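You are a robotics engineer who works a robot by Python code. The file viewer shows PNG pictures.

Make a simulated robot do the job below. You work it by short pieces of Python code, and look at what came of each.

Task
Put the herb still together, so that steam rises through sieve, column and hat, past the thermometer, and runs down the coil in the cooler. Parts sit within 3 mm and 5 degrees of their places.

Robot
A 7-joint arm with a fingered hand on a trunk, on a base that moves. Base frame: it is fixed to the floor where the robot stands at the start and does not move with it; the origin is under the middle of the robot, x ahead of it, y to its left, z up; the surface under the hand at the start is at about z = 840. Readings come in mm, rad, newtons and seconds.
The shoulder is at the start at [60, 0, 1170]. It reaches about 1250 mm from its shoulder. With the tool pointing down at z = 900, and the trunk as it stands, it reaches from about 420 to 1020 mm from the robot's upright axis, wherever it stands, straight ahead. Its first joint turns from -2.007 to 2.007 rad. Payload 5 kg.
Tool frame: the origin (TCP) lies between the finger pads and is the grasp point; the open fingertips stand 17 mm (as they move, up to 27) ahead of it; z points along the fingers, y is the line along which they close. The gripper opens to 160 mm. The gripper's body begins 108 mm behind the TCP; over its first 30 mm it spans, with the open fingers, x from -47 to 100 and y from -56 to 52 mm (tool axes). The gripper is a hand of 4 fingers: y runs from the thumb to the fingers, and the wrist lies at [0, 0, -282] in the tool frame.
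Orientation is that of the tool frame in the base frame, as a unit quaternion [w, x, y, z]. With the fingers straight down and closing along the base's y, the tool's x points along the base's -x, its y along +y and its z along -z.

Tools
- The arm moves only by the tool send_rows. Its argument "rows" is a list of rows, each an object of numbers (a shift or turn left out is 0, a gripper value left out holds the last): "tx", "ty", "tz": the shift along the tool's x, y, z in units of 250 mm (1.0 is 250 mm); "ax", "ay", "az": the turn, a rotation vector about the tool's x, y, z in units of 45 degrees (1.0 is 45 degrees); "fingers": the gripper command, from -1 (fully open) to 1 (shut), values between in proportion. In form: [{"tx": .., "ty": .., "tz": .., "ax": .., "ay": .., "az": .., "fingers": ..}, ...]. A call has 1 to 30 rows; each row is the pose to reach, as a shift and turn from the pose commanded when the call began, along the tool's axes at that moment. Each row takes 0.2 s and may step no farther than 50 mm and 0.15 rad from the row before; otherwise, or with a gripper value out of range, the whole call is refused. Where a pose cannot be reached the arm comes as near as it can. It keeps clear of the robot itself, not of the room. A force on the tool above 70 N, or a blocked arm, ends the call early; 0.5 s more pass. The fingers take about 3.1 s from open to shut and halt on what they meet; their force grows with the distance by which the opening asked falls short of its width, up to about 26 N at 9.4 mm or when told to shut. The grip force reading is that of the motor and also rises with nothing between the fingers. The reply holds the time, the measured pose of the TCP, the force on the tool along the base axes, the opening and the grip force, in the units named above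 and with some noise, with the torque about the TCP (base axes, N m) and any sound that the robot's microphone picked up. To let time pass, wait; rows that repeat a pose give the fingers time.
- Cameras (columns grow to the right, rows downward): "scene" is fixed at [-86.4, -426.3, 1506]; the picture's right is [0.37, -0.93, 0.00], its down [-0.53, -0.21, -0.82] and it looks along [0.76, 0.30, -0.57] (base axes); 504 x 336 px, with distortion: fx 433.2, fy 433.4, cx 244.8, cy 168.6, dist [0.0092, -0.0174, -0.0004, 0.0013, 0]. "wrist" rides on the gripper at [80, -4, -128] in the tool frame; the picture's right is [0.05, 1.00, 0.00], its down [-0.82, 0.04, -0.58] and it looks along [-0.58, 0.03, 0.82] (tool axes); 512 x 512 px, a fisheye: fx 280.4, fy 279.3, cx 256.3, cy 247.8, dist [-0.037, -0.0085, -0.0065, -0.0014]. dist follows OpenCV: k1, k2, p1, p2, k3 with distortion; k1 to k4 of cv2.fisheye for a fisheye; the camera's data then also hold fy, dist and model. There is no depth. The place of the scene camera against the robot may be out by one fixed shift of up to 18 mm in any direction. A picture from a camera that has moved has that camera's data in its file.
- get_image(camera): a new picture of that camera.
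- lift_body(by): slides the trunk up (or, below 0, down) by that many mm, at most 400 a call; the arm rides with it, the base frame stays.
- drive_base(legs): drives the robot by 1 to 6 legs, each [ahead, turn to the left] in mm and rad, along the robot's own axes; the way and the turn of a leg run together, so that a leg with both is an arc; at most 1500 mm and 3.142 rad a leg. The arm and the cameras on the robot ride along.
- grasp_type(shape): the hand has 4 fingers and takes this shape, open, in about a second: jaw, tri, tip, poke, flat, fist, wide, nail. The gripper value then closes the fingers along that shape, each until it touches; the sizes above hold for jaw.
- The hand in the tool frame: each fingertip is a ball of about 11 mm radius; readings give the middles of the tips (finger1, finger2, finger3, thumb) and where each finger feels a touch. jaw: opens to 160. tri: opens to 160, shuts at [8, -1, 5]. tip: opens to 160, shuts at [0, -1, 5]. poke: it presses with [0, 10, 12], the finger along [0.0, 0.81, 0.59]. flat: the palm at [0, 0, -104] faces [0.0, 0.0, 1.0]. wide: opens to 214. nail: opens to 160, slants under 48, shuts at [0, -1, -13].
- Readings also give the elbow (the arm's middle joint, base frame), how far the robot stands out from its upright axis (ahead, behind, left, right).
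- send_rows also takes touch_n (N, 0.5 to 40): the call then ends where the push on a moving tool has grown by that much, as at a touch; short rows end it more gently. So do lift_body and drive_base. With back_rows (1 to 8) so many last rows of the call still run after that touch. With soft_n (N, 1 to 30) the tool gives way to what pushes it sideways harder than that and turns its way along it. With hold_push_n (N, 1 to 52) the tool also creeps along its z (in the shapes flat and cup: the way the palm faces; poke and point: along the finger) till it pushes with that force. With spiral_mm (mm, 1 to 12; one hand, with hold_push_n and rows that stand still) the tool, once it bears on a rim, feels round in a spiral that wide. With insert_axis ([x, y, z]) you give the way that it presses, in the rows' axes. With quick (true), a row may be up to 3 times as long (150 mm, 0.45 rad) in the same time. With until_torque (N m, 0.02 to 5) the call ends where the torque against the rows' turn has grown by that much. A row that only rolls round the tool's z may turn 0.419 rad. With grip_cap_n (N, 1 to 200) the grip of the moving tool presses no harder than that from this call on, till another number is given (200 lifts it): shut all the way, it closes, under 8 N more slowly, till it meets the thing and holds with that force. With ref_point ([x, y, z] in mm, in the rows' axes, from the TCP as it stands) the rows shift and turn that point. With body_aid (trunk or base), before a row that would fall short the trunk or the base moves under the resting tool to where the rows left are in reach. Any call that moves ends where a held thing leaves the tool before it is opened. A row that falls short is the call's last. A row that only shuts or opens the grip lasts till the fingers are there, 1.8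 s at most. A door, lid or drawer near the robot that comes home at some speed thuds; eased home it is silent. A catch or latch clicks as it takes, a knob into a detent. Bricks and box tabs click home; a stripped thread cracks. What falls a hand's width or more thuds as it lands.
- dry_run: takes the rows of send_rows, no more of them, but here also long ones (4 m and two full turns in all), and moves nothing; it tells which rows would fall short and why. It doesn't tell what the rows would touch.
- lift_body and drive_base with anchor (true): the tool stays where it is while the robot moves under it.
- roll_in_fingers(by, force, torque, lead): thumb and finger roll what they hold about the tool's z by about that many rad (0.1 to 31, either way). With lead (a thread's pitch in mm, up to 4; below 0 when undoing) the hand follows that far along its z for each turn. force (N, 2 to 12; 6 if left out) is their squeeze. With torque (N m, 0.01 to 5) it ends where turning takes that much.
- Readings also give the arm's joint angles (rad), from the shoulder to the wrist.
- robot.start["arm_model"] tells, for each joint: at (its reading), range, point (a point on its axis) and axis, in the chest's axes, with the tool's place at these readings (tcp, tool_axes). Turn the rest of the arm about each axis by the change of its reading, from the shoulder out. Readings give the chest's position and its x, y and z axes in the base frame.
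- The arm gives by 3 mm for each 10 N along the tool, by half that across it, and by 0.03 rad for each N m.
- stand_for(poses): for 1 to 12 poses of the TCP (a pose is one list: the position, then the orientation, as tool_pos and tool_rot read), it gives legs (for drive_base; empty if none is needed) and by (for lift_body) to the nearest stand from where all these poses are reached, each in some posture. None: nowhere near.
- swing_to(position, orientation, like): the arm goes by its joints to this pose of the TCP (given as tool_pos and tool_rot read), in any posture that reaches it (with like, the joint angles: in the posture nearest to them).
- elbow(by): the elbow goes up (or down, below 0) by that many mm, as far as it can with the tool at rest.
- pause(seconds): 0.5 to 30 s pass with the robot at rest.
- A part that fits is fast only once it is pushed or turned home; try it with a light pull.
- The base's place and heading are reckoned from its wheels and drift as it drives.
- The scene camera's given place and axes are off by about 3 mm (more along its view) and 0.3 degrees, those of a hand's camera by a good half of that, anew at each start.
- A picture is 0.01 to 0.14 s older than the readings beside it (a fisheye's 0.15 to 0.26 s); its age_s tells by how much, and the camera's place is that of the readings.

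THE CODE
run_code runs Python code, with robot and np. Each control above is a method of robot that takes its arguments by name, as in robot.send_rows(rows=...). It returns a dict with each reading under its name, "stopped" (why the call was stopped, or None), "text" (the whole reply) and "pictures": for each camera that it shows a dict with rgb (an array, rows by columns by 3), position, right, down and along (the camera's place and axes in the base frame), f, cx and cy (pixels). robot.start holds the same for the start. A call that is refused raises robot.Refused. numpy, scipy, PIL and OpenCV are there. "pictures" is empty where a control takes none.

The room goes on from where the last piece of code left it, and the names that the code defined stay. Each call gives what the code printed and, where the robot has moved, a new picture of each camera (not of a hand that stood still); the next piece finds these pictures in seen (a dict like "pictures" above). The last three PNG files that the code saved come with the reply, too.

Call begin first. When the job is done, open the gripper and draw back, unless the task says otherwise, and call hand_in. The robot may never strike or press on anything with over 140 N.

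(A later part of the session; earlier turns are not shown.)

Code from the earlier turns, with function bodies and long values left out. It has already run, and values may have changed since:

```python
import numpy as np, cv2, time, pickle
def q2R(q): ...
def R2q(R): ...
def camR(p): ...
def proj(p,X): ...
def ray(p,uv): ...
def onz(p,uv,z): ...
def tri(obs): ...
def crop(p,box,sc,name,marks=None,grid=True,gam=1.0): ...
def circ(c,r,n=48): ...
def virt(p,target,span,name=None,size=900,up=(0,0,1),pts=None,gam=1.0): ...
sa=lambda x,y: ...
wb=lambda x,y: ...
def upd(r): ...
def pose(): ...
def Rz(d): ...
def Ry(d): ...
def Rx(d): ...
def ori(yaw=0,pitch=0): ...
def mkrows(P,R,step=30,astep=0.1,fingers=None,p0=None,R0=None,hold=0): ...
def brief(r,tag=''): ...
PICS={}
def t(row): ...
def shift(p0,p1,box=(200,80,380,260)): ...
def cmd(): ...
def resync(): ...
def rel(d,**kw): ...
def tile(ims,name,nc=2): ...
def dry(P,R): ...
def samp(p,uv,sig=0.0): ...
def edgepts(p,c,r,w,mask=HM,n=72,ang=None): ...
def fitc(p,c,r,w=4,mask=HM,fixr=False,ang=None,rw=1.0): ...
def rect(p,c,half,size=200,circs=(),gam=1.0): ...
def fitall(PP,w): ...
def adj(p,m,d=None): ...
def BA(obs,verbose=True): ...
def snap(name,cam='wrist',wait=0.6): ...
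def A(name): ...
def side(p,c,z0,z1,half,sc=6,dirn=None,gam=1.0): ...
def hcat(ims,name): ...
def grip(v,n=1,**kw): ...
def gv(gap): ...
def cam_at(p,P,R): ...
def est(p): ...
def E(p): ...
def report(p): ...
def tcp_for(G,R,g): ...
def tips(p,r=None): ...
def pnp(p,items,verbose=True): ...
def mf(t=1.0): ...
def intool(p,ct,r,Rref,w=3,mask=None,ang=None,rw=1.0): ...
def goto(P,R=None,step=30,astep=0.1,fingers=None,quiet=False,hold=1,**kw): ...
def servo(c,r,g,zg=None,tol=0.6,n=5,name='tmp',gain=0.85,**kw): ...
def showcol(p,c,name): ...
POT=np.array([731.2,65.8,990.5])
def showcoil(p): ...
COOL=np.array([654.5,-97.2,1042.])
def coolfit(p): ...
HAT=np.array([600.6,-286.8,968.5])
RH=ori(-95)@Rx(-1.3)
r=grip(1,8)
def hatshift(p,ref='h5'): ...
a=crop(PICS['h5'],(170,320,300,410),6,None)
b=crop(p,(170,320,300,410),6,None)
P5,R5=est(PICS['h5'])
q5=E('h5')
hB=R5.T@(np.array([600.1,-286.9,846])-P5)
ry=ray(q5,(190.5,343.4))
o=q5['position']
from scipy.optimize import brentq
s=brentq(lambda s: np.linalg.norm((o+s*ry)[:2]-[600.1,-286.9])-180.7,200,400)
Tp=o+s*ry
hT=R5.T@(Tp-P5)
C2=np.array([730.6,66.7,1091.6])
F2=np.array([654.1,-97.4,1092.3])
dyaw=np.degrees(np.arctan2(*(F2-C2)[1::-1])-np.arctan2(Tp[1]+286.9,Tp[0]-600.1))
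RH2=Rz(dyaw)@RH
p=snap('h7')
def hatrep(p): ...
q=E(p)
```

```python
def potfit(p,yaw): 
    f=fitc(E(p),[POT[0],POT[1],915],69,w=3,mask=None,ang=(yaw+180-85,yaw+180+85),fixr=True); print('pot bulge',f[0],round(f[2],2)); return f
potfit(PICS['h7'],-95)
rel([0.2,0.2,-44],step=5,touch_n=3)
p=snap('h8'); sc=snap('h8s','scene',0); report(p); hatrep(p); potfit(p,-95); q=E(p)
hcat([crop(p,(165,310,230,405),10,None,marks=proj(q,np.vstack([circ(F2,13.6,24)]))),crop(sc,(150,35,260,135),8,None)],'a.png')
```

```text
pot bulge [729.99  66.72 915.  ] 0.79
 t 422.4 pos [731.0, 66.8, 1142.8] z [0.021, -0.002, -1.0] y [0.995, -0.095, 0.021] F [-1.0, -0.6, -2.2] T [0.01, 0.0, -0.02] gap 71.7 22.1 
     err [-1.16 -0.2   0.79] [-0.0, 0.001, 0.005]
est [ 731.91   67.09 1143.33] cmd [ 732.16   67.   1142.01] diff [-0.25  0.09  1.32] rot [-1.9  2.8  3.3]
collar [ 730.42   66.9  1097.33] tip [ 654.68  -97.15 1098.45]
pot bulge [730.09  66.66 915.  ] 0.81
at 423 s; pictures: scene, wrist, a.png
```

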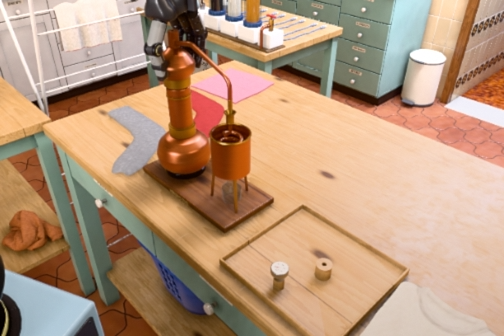

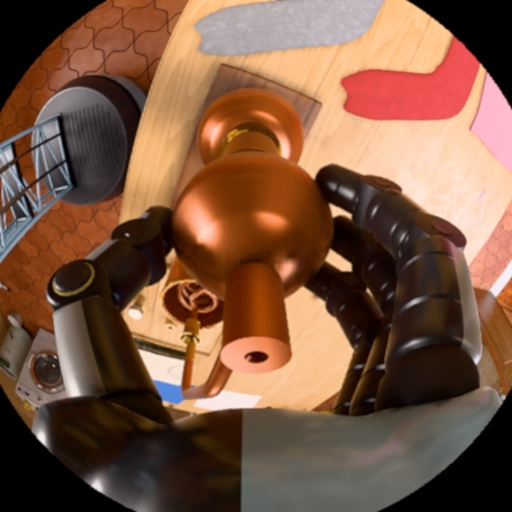

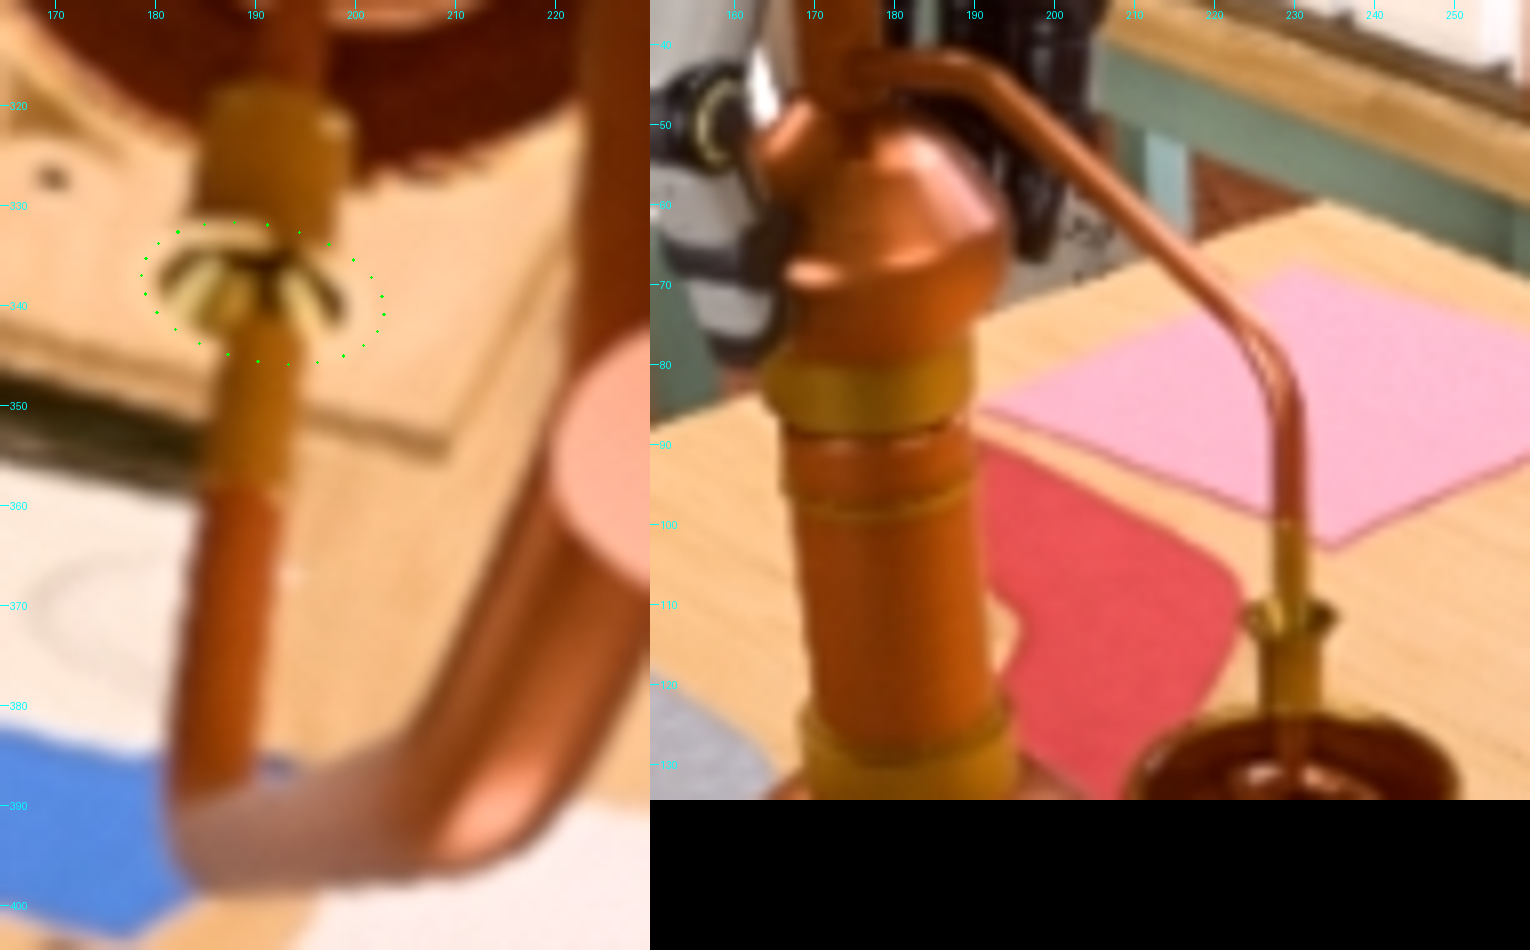

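```python
P0,R0=cmd(); B=P0+R0@hB; R1=Rz(-0.35)@R0
goto(tcp_for(B,R1,hB),R1,quiet=True)
r=rel([0,0,-14],step=1.5,touch_n=3); mf()
p=snap('h9'); sc=snap('h9s','scene',0); report(p); hatrep(p); potfit(p,-95); q=E(p); hatshift(p)
hcat([crop(p,(165,310,230,405),10,None,marks=proj(q,np.vstack([circ(F2,13.6,24)]))),crop(sc,(150,35,260,135),8,None)],'a.png')
```

```text
t 425.8 pos [731.1, 66.5, 1128.6] z [0.021, -0.005, -1.0] y [0.994, -0.104, 0.021] F [-0.1, -0.4, -2.1] T [0.02, 0.01, 0.02] gap 71.7 22.2 
     err [-1.06 -0.49  0.59] [-0.003, 0.002, 0.001]
mean force [-0.16, -0.37, -2.35] T [0.0, -0.02, 0.0] gap 71.7 22.0 touch [[27.2, 32.2, 6.7], [1.9, 41.9, 6.5], [-26.3, 31.0, 6.3], [-0.6, -44.2, 3.2]]
est [ 731.23   67.08 1128.39] cmd [ 732.16   66.99 1128.01] diff [-0.93  0.09  0.38] rot [-2.2  3.1  0.4]
collar [ 729.73   66.89 1082.39] tip [ 652.52  -96.48 1083.57]
pot bulge [730.15  66.95 915.  ] 0.81
top,tip shift [array([-0.55,  0.54]), None]
at 427 s; pictures: scene, wrist, a.png
```

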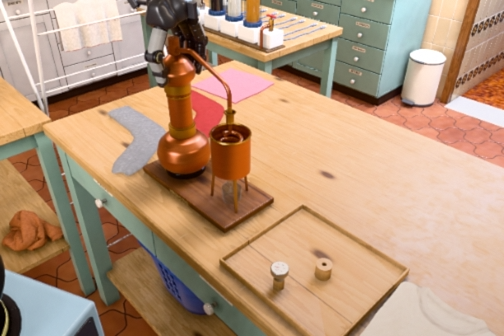

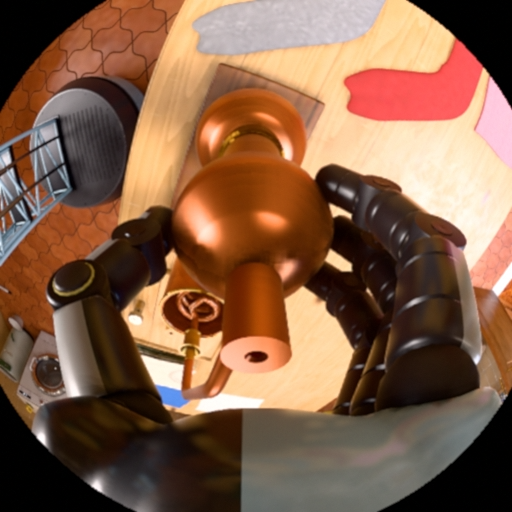

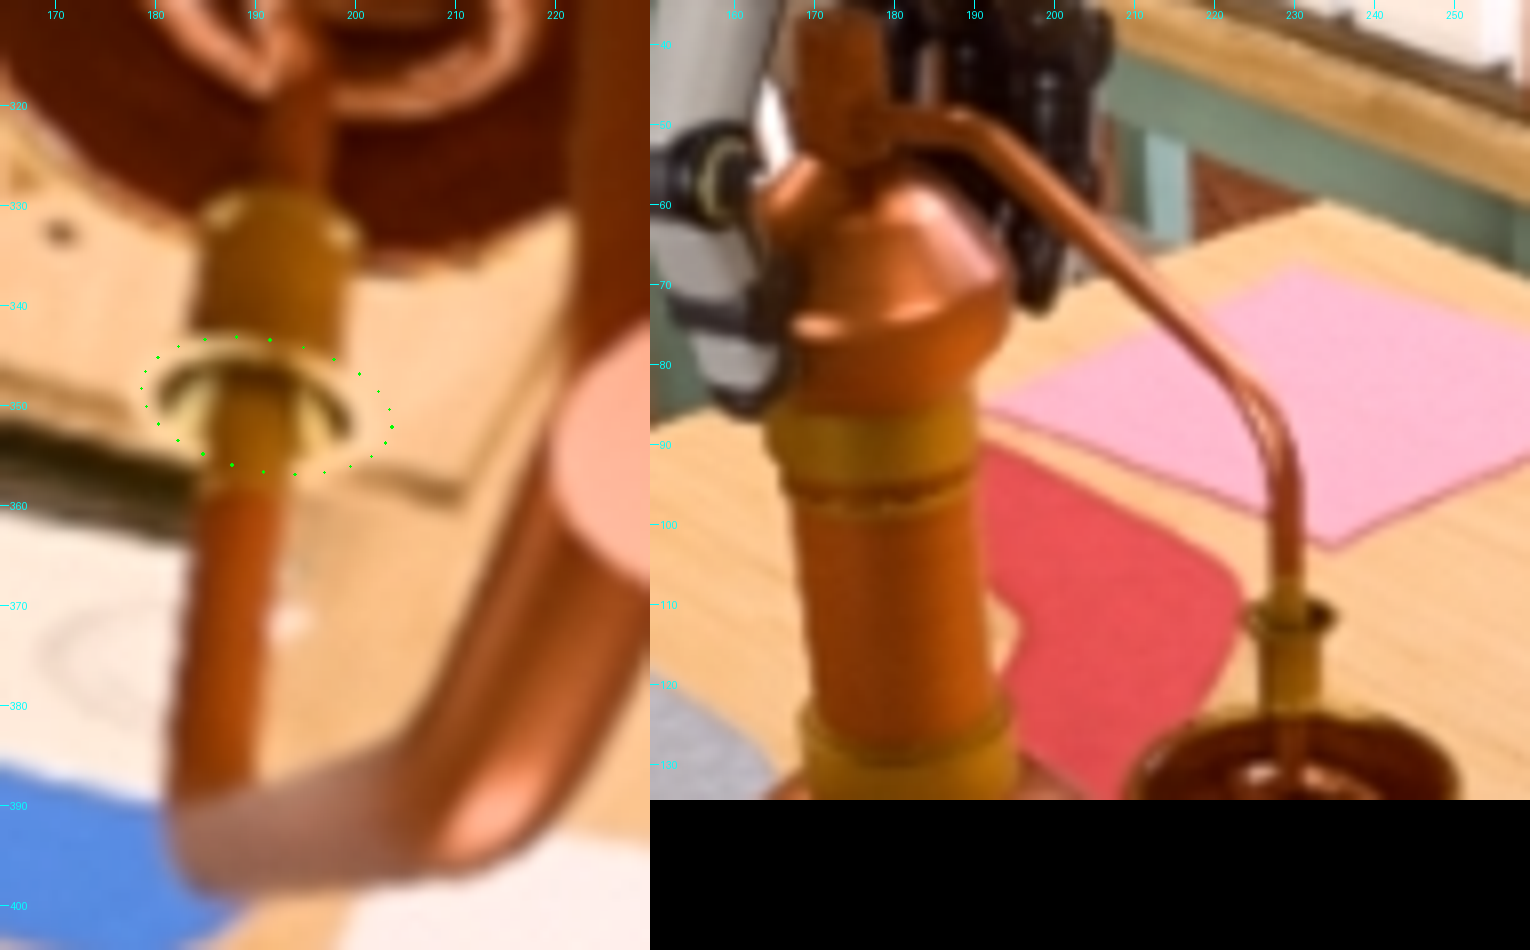

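```python
r=rel([0.3,0,-13],step=1.2,touch_n=3.5); mf(2)
p=snap('h10'); sc=snap('h10s','scene',0); report(p); hatrep(p); potfit(p,-95); q=E(p); hatshift(p)
hcat([crop(p,(165,310,230,405),10,None,marks=proj(q,np.vstack([circ(F2,13.6,24)]))),crop(sc,(150,35,260,135),8,None)],'a.png')
```

```text
t 429.7 pos [731.2, 66.4, 1120.6] z [0.024, -0.005, -1.0] y [0.994, -0.104, 0.024] F [0.3, -0.6, -2.0] T [-0.03, -0.02, -0.02] gap 71.7 21.4 STOP:stopped in row 9: the force on the tool changed by as much as was asked; the commanded pose now lies on the row's line, as far along as the tool got
     err [-1.13 -0.59 -0.03] [-0.003, -0.001, 0.001]
mean force [0.14, -0.62, -1.72] T [-0.03, -0.03, -0.01] gap 71.7 21.9 touch [[27.7, 31.8, 5.7], [0.9, 40.9, 6.4], [-26.2, 31.3, 5.2], [-0.9, -43.9, 4.4]]
est [ 731.74   66.86 1121.4 ] cmd [ 732.33   66.99 1120.63] diff [-0.59 -0.12  0.78] rot [-2.4  2.2  0.4]
collar [ 730.28   66.66 1075.4 ] tip [ 653.07  -96.71 1076.55]
pot bulge [729.6   67.55 915.  ] 0.8
top,tip shift [array([-0.74,  0.01]), None]
at 432 s; pictures: scene, wrist, a.png
```

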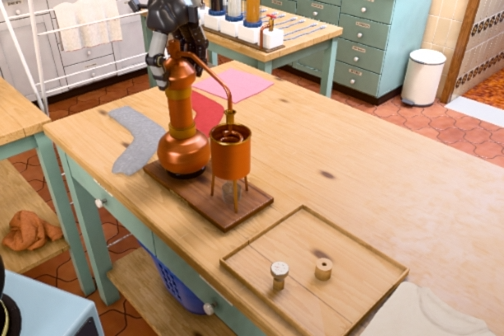

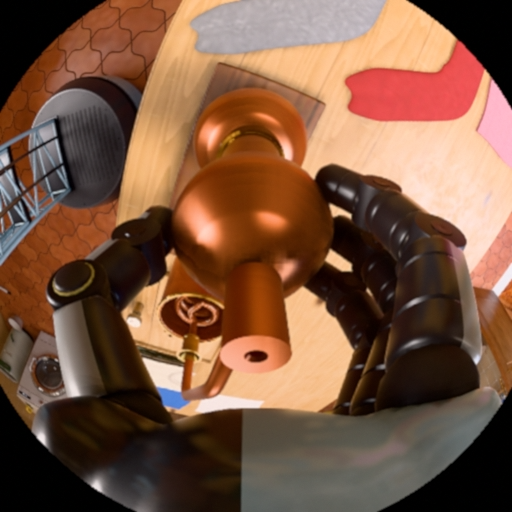

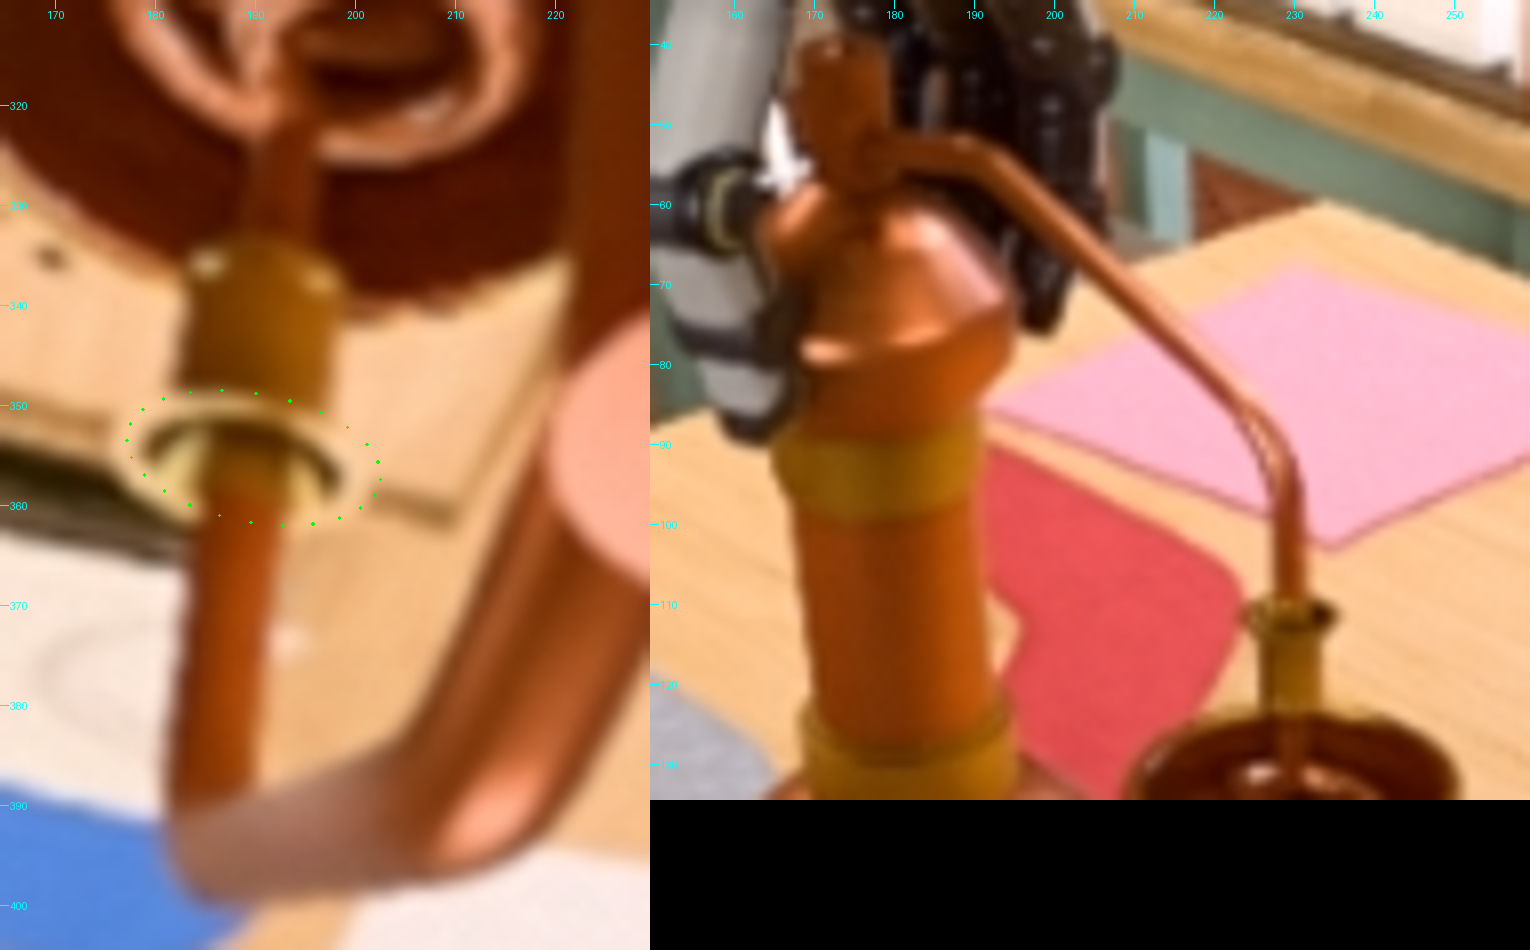

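```python
for i in range(4):
    r=rel([0,0,-0.8],step=1); f=mf(1.5)
    if f[2]>3.5: break
p=snap('h11'); report(p); hatrep(p); hatshift(p)
hcat([crop(PICS['h10'],(165,310,300,405),6,None),crop(p,(165,310,300,405),6,None)],'a.png')
```

```text
t 432.8 pos [731.3, 66.4, 1120.5] z [0.021, -0.005, -1.0] y [0.994, -0.104, 0.021] F [0.0, -0.7, -1.0] T [-0.04, -0.04, -0.02] gap 71.7 21.6 
     err [-1.03 -0.59  0.67] [-0.003, 0.002, 0.001]
mean force [-0.04, -0.8, -0.3] T [-0.08, 0.0, -0.02] gap 71.6 22.2 touch [[26.6, 32.3, 5.6], [1.0, 39.4, 6.2], [-25.6, 30.9, 4.6], [-0.7, -44.4, 4.2]]
 t 434.8 pos [731.4, 66.4, 1120.5] z [0.02, -0.004, -1.0] y [0.994, -0.104, 0.02] F [-1.3, -0.3, 2.6] T [-0.02, 0.05, 0.0] gap 71.6 22.1 
     err [-0.93 -0.59  1.47] [-0.001, 0.003, 0.001]
mean force [-0.02, -0.54, 2.61] T [-0.03, 0.04, -0.02] gap 71.6 22.2 touch [[27.3, 31.7, 5.4], [1.0, 39.7, 5.7], [-25.6, 30.9, 4.6], [-0.2, -44.2, 4.1]]
 t 436.8 pos [731.4, 66.4, 1120.4] z [0.021, -0.005, -1.0] y [0.994, -0.104, 0.021] F [0.6, -0.6, 5.0] T [-0.03, 0.02, -0.02] gap 71.6 22.0 
     err [-0.93 -0.59  2.17] [-0.003, 0.002, 0.001]
mean force [-0.2, -0.69, 4.68] T [0.02, 0.09, 0.02] gap 71.6 22.1 touch [[27.6, 32.3, 4.6], [1.4, 39.9, 6.3], [-26.1, 31.1, 6.1], [-1.3, -43.7, 4.5]]
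est [ 731.94   66.9  1121.11] cmd [ 732.33   66.99 1118.23] diff [-0.39 -0.08  2.88] rot [-2.6  3.7  0.3]
collar [ 730.42   66.7  1075.11] tip [ 653.19  -96.67 1076.4 ]
top,tip shift [array([-2.99,  0.12]), None]
at 439 s; pictures: scene, wrist, a.png
```

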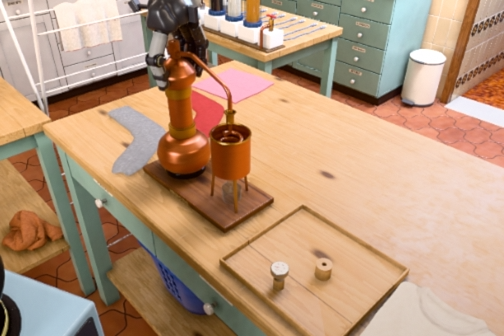

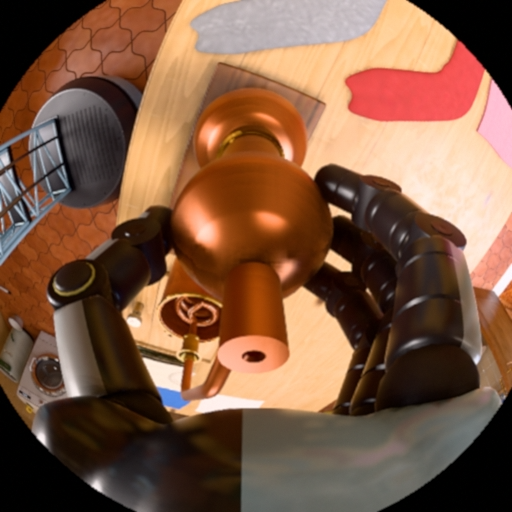

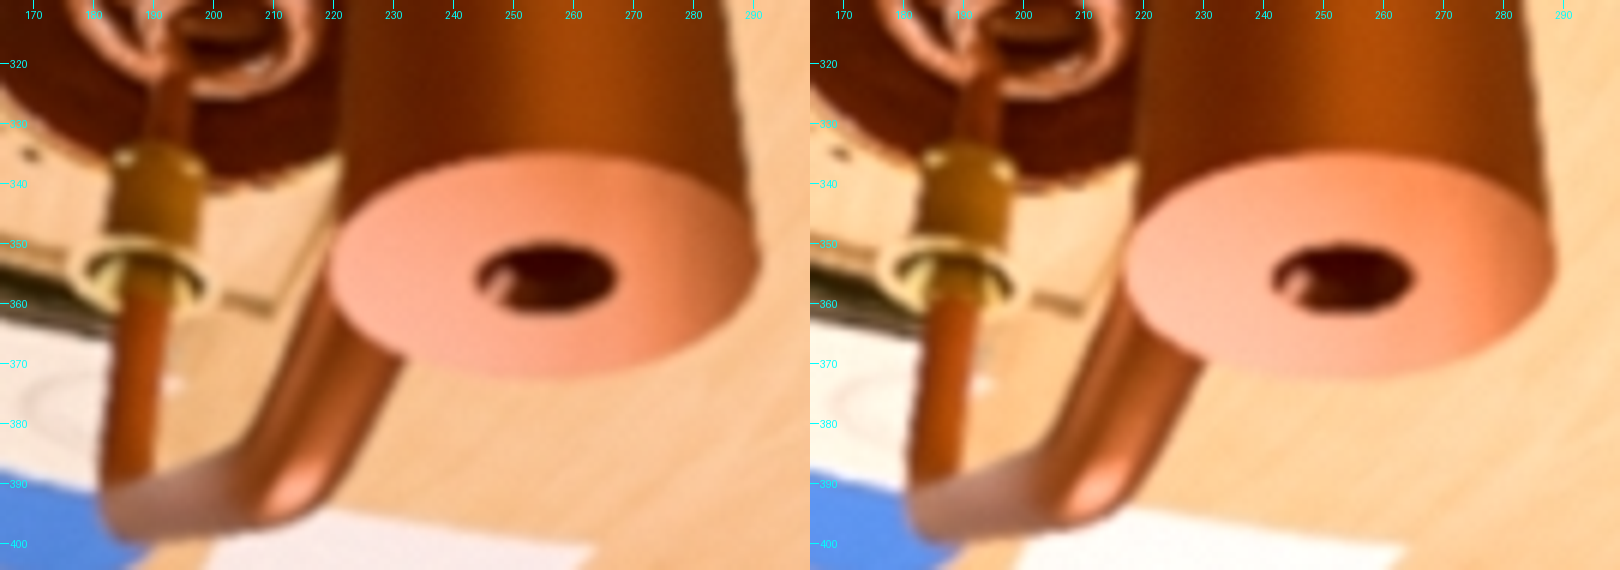

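```python
rel([0,0,1.6],step=1); mf()
r=grip(gv(92),3); brief(r)
r=grip(gv(120),3); brief(r); print(r.get('touch'))
p=snap('h12'); hatshift(p,'h11')
rel([0,0,125],step=8,touch_n=4)
p=snap('h13'); q=E(p); H2=np.array([730.3,66.6,1197.5]); f=fitc(q,H2,12.2,w=3,mask=None); print(f)
sc=snap('h13s','scene',0)
hcat([crop(PICS['h12'],(165,310,300,405),6,None),crop(sc,(150,30,260,140),7,None)],'a.png')
```

```text
t 439.6 pos [730.8, 66.2, 1120.5] z [0.022, -0.004, -1.0] y [0.994, -0.104, 0.023] F [0.9, 0.6, 2.2] T [-0.02, -0.09, 0.04] gap 71.9 21.6 
     err [-1.53 -0.79  0.67] [-0.002, 0.0, 0.001]
mean force [1.69, 0.02, 0.74] T [-0.04, -0.08, -0.03] gap 71.9 22.2 touch [[26.8, 32.4, 6.1], [0.7, 40.5, 6.2], [-26.6, 31.4, 5.1], [-0.8, -43.6, 4.0]]
 t 442.4 pos [732.5, 67.0, 1119.0] z [0.021, -0.003, -1.0] y [0.994, -0.105, 0.021] F [1.3, -0.9, 0.0] T [-0.01, 0.02, -0.04] gap 93.1 0.1 
 t 444.0 pos [732.5, 67.0, 1119.0] z [0.021, -0.003, -1.0] y [0.994, -0.105, 0.021] F [0.6, 0.4, 0.0] T [-0.03, 0.0, 0.0] gap 118.4 0.0 
None
top,tip shift [array([-2.36,  3.01]), array([0.28, 0.97])]
 t 450.3 pos [731.7, 66.4, 1244.8] z [0.021, -0.003, -1.0] y [0.994, -0.105, 0.021] F [-0.6, -0.2, 0.7] T [0.0, -0.02, 0.04] gap 118.5 0.0 
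     err [-0.63 -0.59 -0.03] [-0.0, 0.001, 0.001]
(array([ 729.32,   68.06, 1197.5 ]), np.float64(11.7625), np.float64(0.7536057647459639), np.float64(1.0))
at 451 s; pictures: scene, wrist, a.png
```

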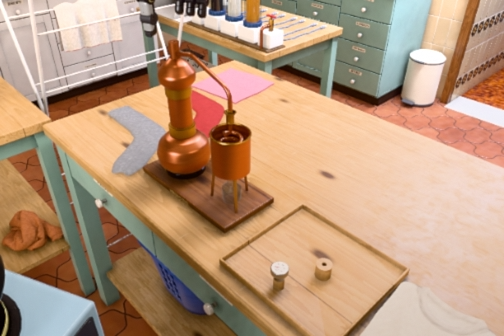

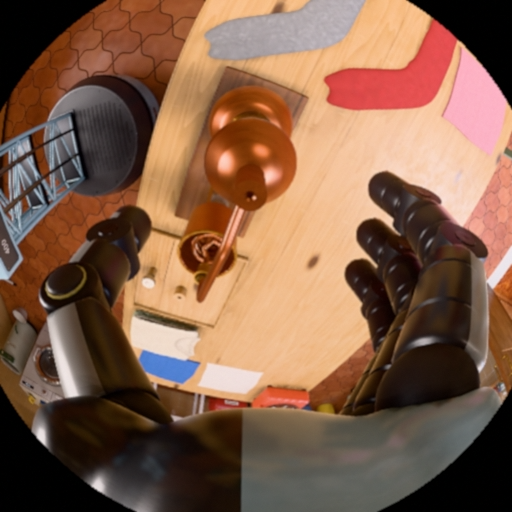

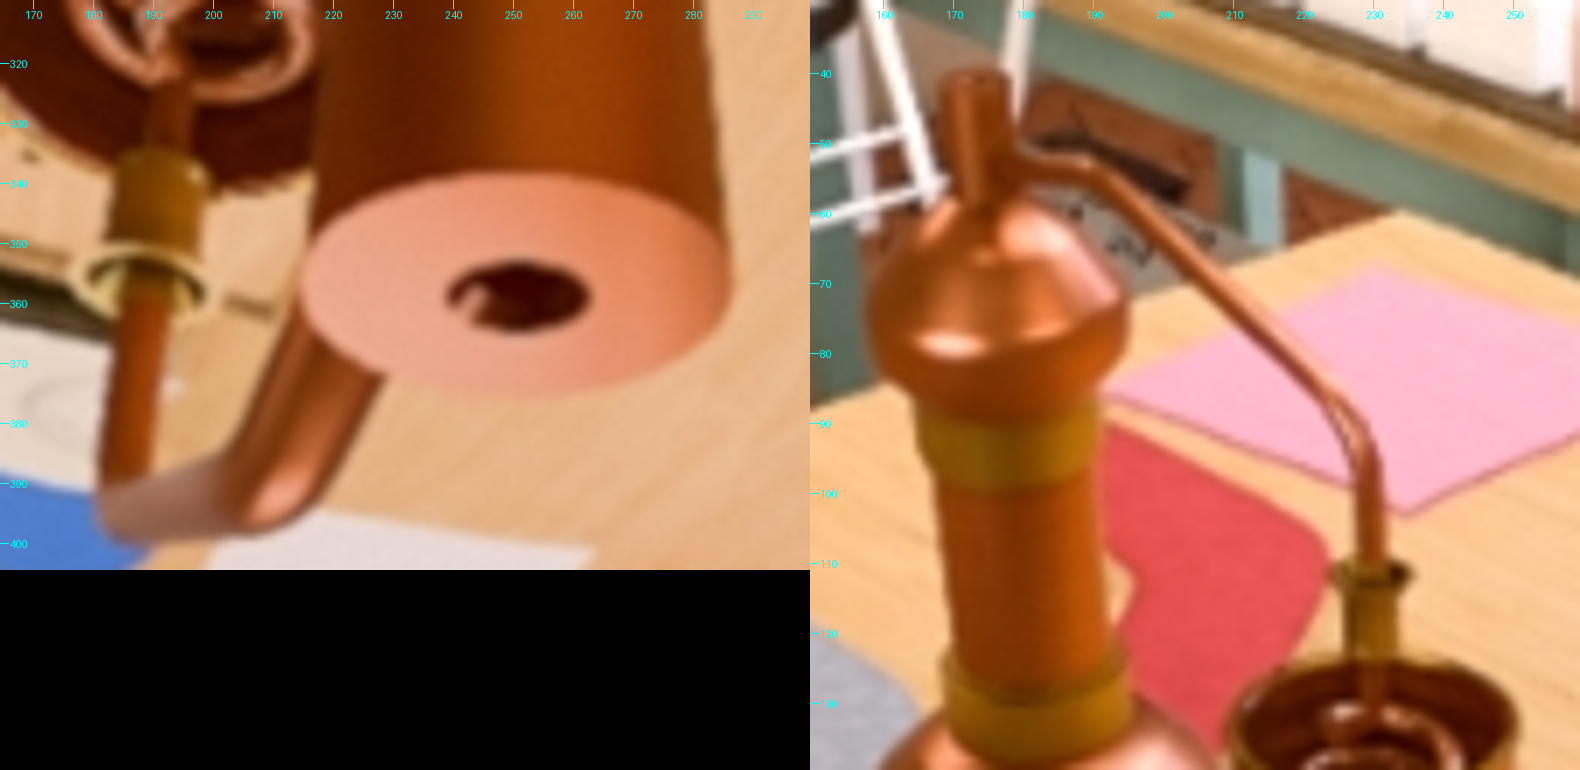

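```python
goto([732,67,1270],ori(-95),quiet=True)
L=[(-95,0),(-95,70),(-25,0),(-25,70),(35,70),(35,0)]
obs=[];ims=[]
for i,(y,d) in enumerate(L):
    goto([730+d*np.cos(np.radians(y)),67+d*np.sin(np.radians(y)),1265],ori(y),quiet=True)
    p=snap('i%d'%i); q=E(p); f=fitc(q,H2,12.0,w=3,mask=None); print(y,d,f)
    obs.append((q,proj(q,f[0])[0])); ims.append(rect(q,H2,18,400,[(f[0],f[1]),(f[0],3.7)],gam=0.7))
H3,res=tri(obs); print(H3,res)
tile(ims,'a.png',3)
```

```text
-95 0 (array([ 729.39,   67.38, 1197.5 ]), np.float64(11.875), np.float64(0.7287685419357085), np.float64(1.0))
-95 70 (array([ 729.31,   67.26, 1197.5 ]), np.float64(12.075), np.float64(0.8882084418947098), np.float64(1.0))
-25 0 (array([ 729.2,   66.6, 1197.5]), np.float64(12.2), np.float64(0.9206138309797937), np.float64(1.0))
-25 70 (array([ 729.02,   67.2 , 1197.5 ]), np.float64(11.975), np.float64(0.8525302955502776), np.float64(1.0))
35 70 (array([ 729.02,   67.34, 1197.5 ]), np.float64(12.125), np.float64(0.7996877738776161), np.float64(1.0))
35 0 (array([ 729.95,   65.84, 1197.5 ]), np.float64(11.9125), np.float64(0.7471882137123376), np.float64(1.0))
[ 729.4    66.89 1196.79] [[0.0, 0.2], [0.1, 0.4], [0.5, -0.3], [-0.2, 0.6], [-0.9, -0.0], [1.5, -0.1]]
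at 465 s; pictures: scene, wrist, a.png
```

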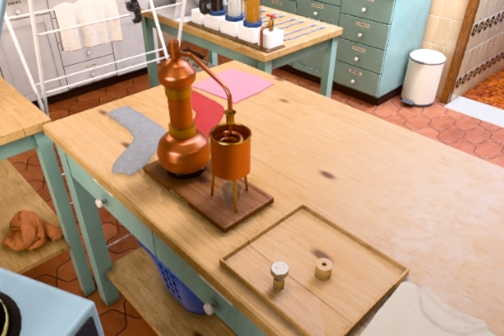

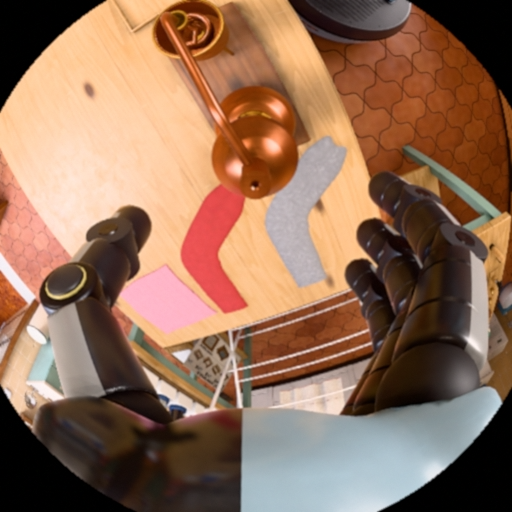

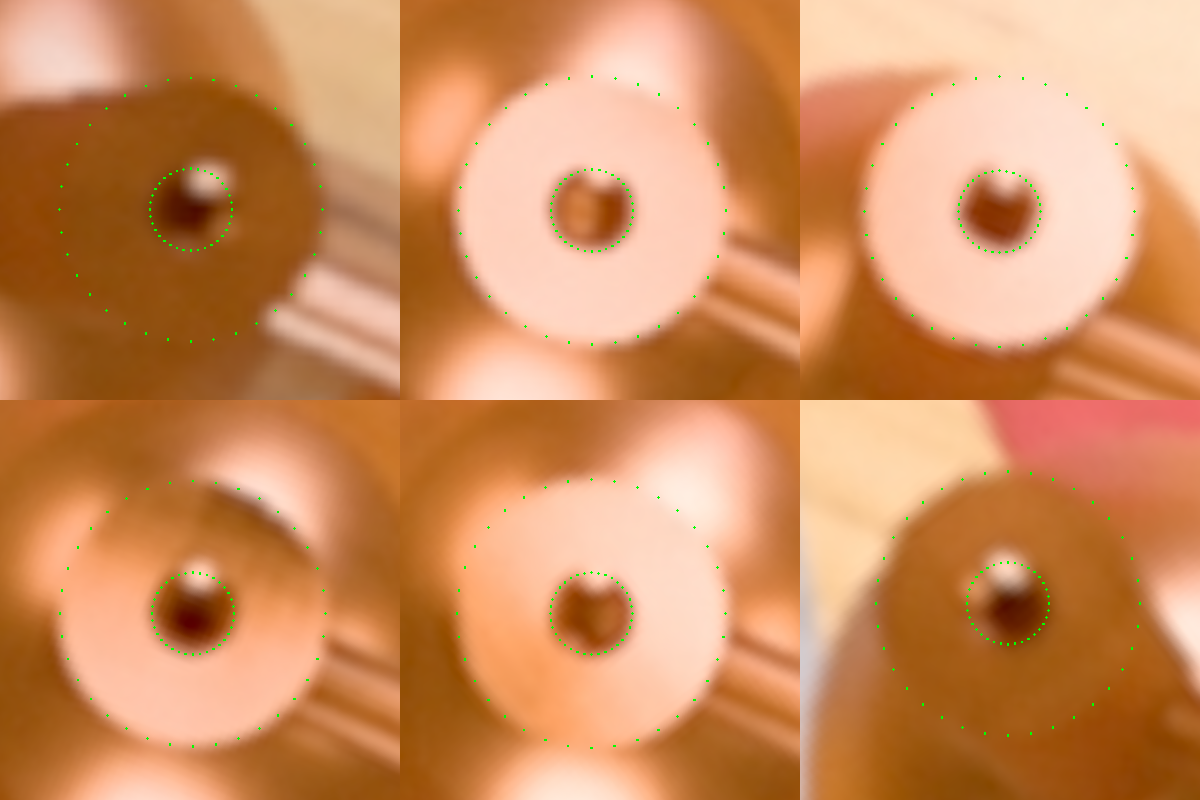

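```python
H3=np.array([729.3,67.0,1197.]); DIAL=np.array([460.6,-276.9,897.8])
hcat([side(E(v),DIAL,830,915,24,8,gam=0.8) for v in ['h3','h6','k1']]+[side(A('c5'),DIAL,830,915,24,8,gam=0.8)],'a.png')
RT=ori(35)@Rx(-2.2); gT=[0,-0.9,4.9]
goto([730,67,1290],ori(35),quiet=True)
goto([520,-150,1290],ori(35),quiet=True)
goto([460,-277,1100],RT)
upd(robot.grasp_type(shape='tip')); grip(gv(56),2)
goto(tcp_for([460.6,-276.9,935],RT,gT),RT,step=20)
p=snap('m1'); q=E(p); print(fitc(q,DIAL,15.8,w=3,mask=None)); P,R=est(p); print(P+R@gT)
```

```text
t 470.9 pos [461.6, -276.5, 1099.5] z [-0.024, 0.034, -0.999] y [-0.577, 0.816, 0.042] F [-0.8, 0.0, 0.9] T [-0.02, 0.0, 0.01] gap 118.5 0.0 
     err [ 1.6  0.5 -0.5] [0.003, 0.001, 0.005]
 t 477.0 pos [460.7, -277.8, 940.5] z [-0.024, 0.03, -0.999] y [-0.574, 0.818, 0.039] F [0.1, 0.7, -0.1] T [-0.03, -0.01, 0.0] gap 55.7 0.1 
     err [ 0.51 -1.48  0.57] [-0.001, 0.002, 0.001]
(array([ 460.1, -278.2,  897.8]), np.float64(15.525), np.float64(0.8813569826701175), np.float64(1.0))
[ 461.91 -278.21  936.22]
at 478 s; pictures: scene, wrist, a.png
```

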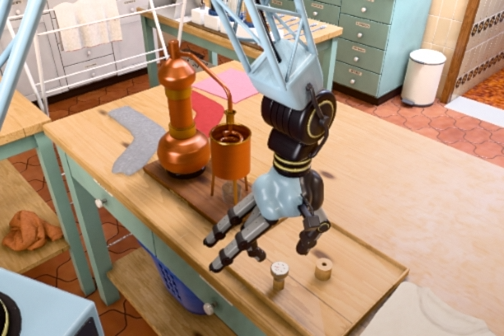

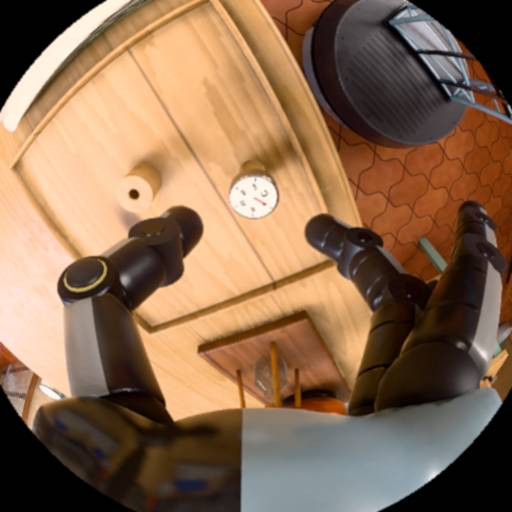

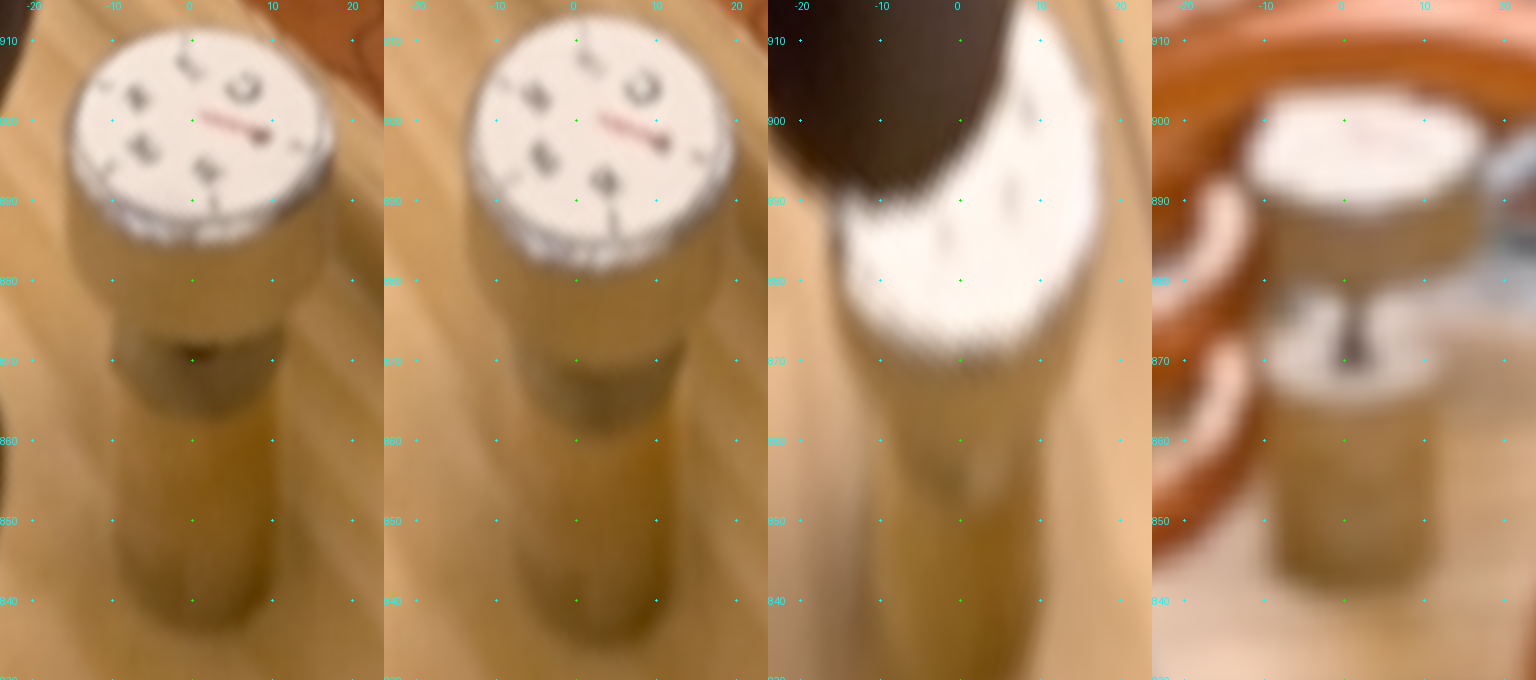

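```python
rel([-1.2,0,-44.5],step=6,touch_n=3)
p=servo(np.array([460.3,-277.8,897.8]),15.5,gT,zg=891.3,name='m2',rw=0.5,tol=0.45,n=6)
q=E(p); P,R=est(p); G=P+R@gT
def showth(p,size=700):
    q=cam_at(p,np.zeros(3),RT); G=RT@gT
    return virt(q,G,90,size=size,pts=np.vstack([circ(G+[0,0,z],r) for z,r in [(6.5,15.5),(-5.8,16.3)]]))['im']
showth(p).save('a.png')
```

```text
t 480.0 pos [459.2, -277.6, 895.5] z [-0.024, 0.03, -0.999] y [-0.574, 0.818, 0.039] F [-0.5, 0.2, 0.0] T [0.0, -0.01, 0.02] gap 55.7 0.0 
     err [ 0.21 -1.28  0.07] [-0.001, 0.002, 0.001]
0 fit [ 459.99 -276.96  897.8 ] 15.96 0.79 pt [ 459.74 -277.51  890.83] d [0.25 0.55 0.47]
1 fit [ 461.1  -278.26  897.8 ] 15.58 0.81 pt [ 460.44 -278.04  891.2 ] d [ 0.66 -0.23  0.1 ]
2 fit [ 461.14 -278.25  897.8 ] 15.61 0.8 pt [ 460.44 -278.04  891.2 ] d [ 0.7  -0.21  0.1 ]
3 fit [ 460.16 -278.3   897.8 ] 15.81 0.79 pt [ 461.21 -277.2   890.33] d [-1.05 -1.1   0.97]
4 fit [ 459.32 -278.25  897.8 ] 15.87 0.81 pt [ 459.64 -279.07  891.76] d [-0.32  0.82 -0.46]
5 fit [ 460.23 -278.04  897.8 ] 15.88 0.81 pt [ 459.96 -278.12  891.97] d [ 0.26  0.08 -0.67]
at 486 s; pictures: scene, wrist, a.png
```

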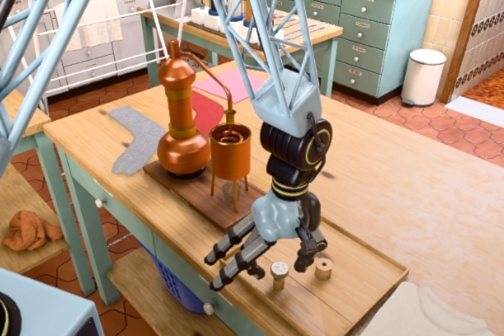

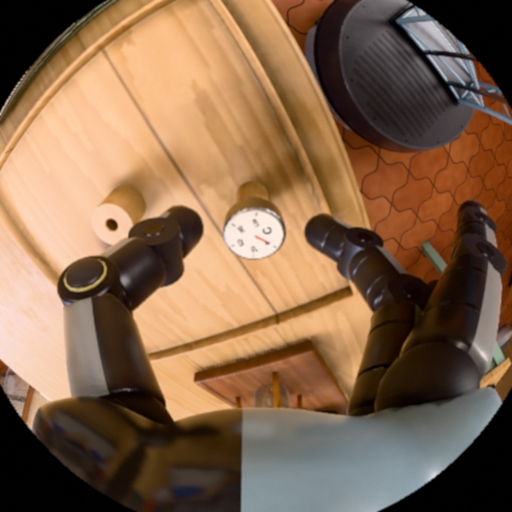

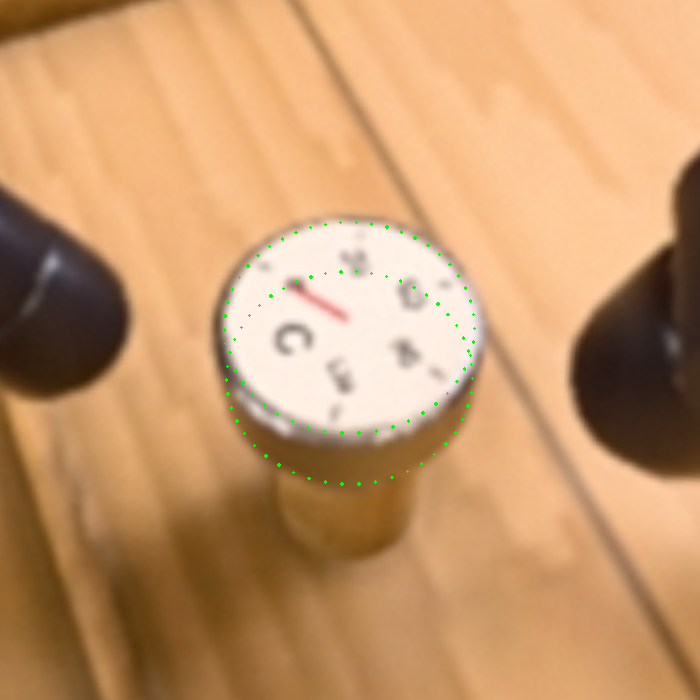

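```python
r=grip(gv(40),2); brief(r)
r=grip(1,9,grip_cap_n=12); brief(r); print(r['fingertips'],r.get('touch')); mf()
p=snap('m3'); print(shift(PICS['m2'],p,(236,220,272,252)), shift(PICS['m2'],p,(100,40,300,160)))
hcat([showth(PICS['m2']),showth(p)],'a.png')
```

```text
t 487.3 pos [459.0, -277.5, 896.9] z [-0.024, 0.03, -0.999] y [-0.574, 0.818, 0.039] F [-0.2, -0.4, 0.5] T [0.05, 0.01, -0.01] gap 40.5 0.1 
 t 489.9 pos [459.1, -277.6, 896.6] z [-0.024, 0.03, -0.999] y [-0.574, 0.818, 0.039] F [1.3, 0.1, 0.2] T [0.01, 0.02, -0.02] gap 29.5 11.9 
[[29.7, 99.2, 3.2], [0.0, 23.3, 6.0], [-29.6, 95.5, 5.2], [0.2, -27.7, 4.4]] [None, [-0.2, 16.5, 6.2], None, [-1.1, -18.1, 3.0]]
mean force [0.26, 0.09, -0.16] T [0.02, -0.02, 0.01] gap 29.5 12.4 touch [None, [0.2, 16.2, 7.0], None, [-0.8, -18.1, 3.9]]
[-2.    0.62] [0.54 0.41]
at 492 s; pictures: scene, wrist, a.png
```

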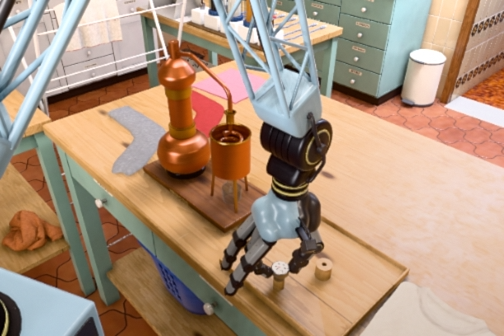

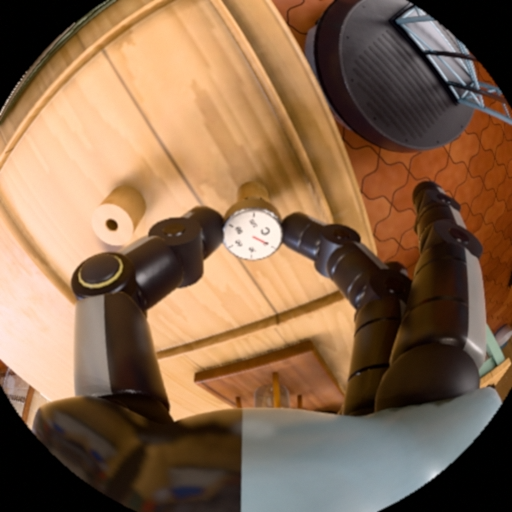

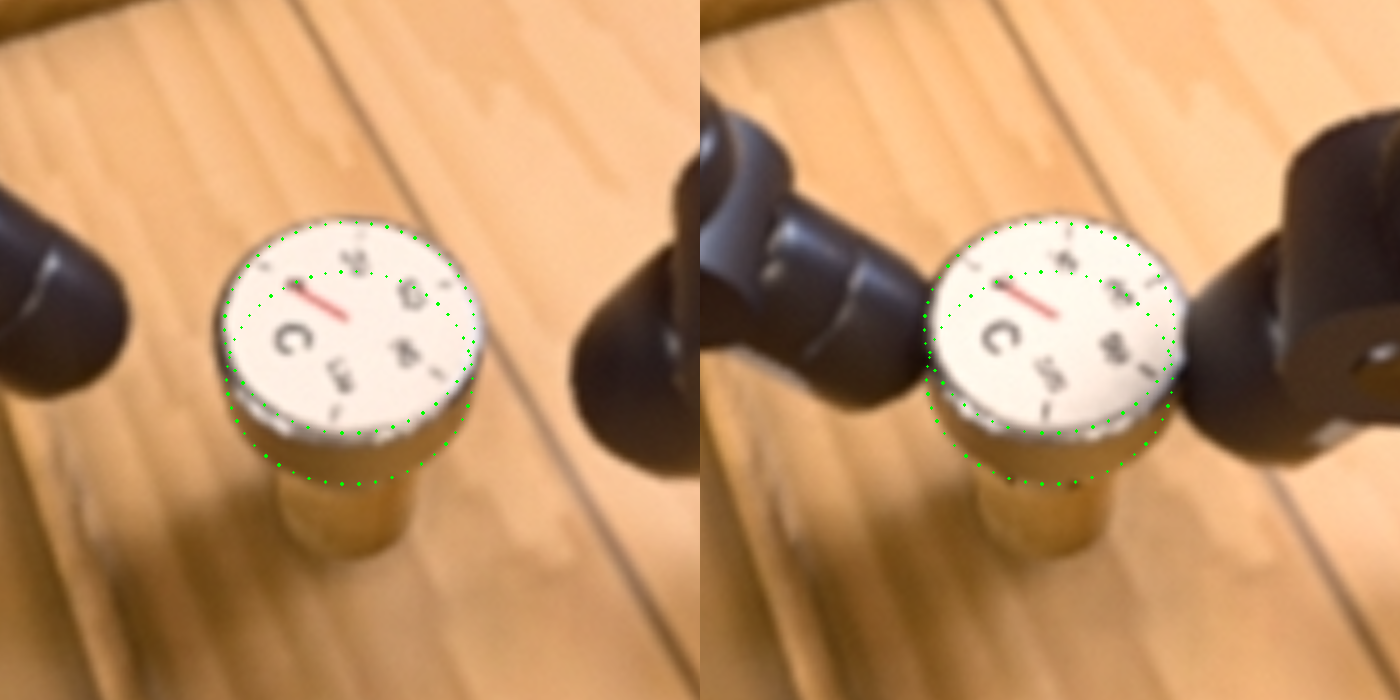

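```python
rel([0,0,10],step=2); f=mf()
if np.linalg.norm(f)<3:
    rel([0,0,28],step=4); f=mf()
p=snap('m4'); sc=snap('m4s','scene',0); print(shift(PICS['m3'],p,(236,220,272,252))); report(p)
hcat([showth(p),crop(sc,(255,235,305,300),11,None)],'a.png')
```

```text
t 492.9 pos [460.5, -277.4, 905.3] z [-0.024, 0.03, -0.999] y [-0.574, 0.818, 0.039] F [0.0, -0.3, 0.5] T [-0.01, 0.01, 0.01] gap 29.4 12.3 
     err [ 1.3  -0.94 -1.13] [-0.001, 0.002, 0.001]
mean force [-0.3, -0.15, -0.09] T [-0.01, 0.0, 0.02] gap 29.4 12.3 touch [None, [-0.1, 15.7, 6.7], None, [-1.2, -17.5, 4.2]]
 t 495.5 pos [458.2, -277.4, 933.9] z [-0.024, 0.035, -0.999] y [-0.575, 0.817, 0.042] F [0.1, -1.1, -0.6] T [-0.01, 0.02, 0.0] gap 29.6 12.0 
     err [-1.   -0.94 -0.53] [0.003, 0.001, 0.003]
mean force [-0.09, 0.07, -0.43] T [-0.03, 0.03, -0.02] gap 29.6 12.2 touch [None, [-0.1, 15.9, 5.9], None, [-0.9, -17.1, 3.5]]
[ 1.16 -0.  ]
est [ 458.08 -276.43  934.3 ] cmd [ 459.2  -276.46  934.43] diff [-1.12  0.04 -0.13] rot [0.7 1.2 1.3]
at 497 s; pictures: scene, wrist, a.png
```

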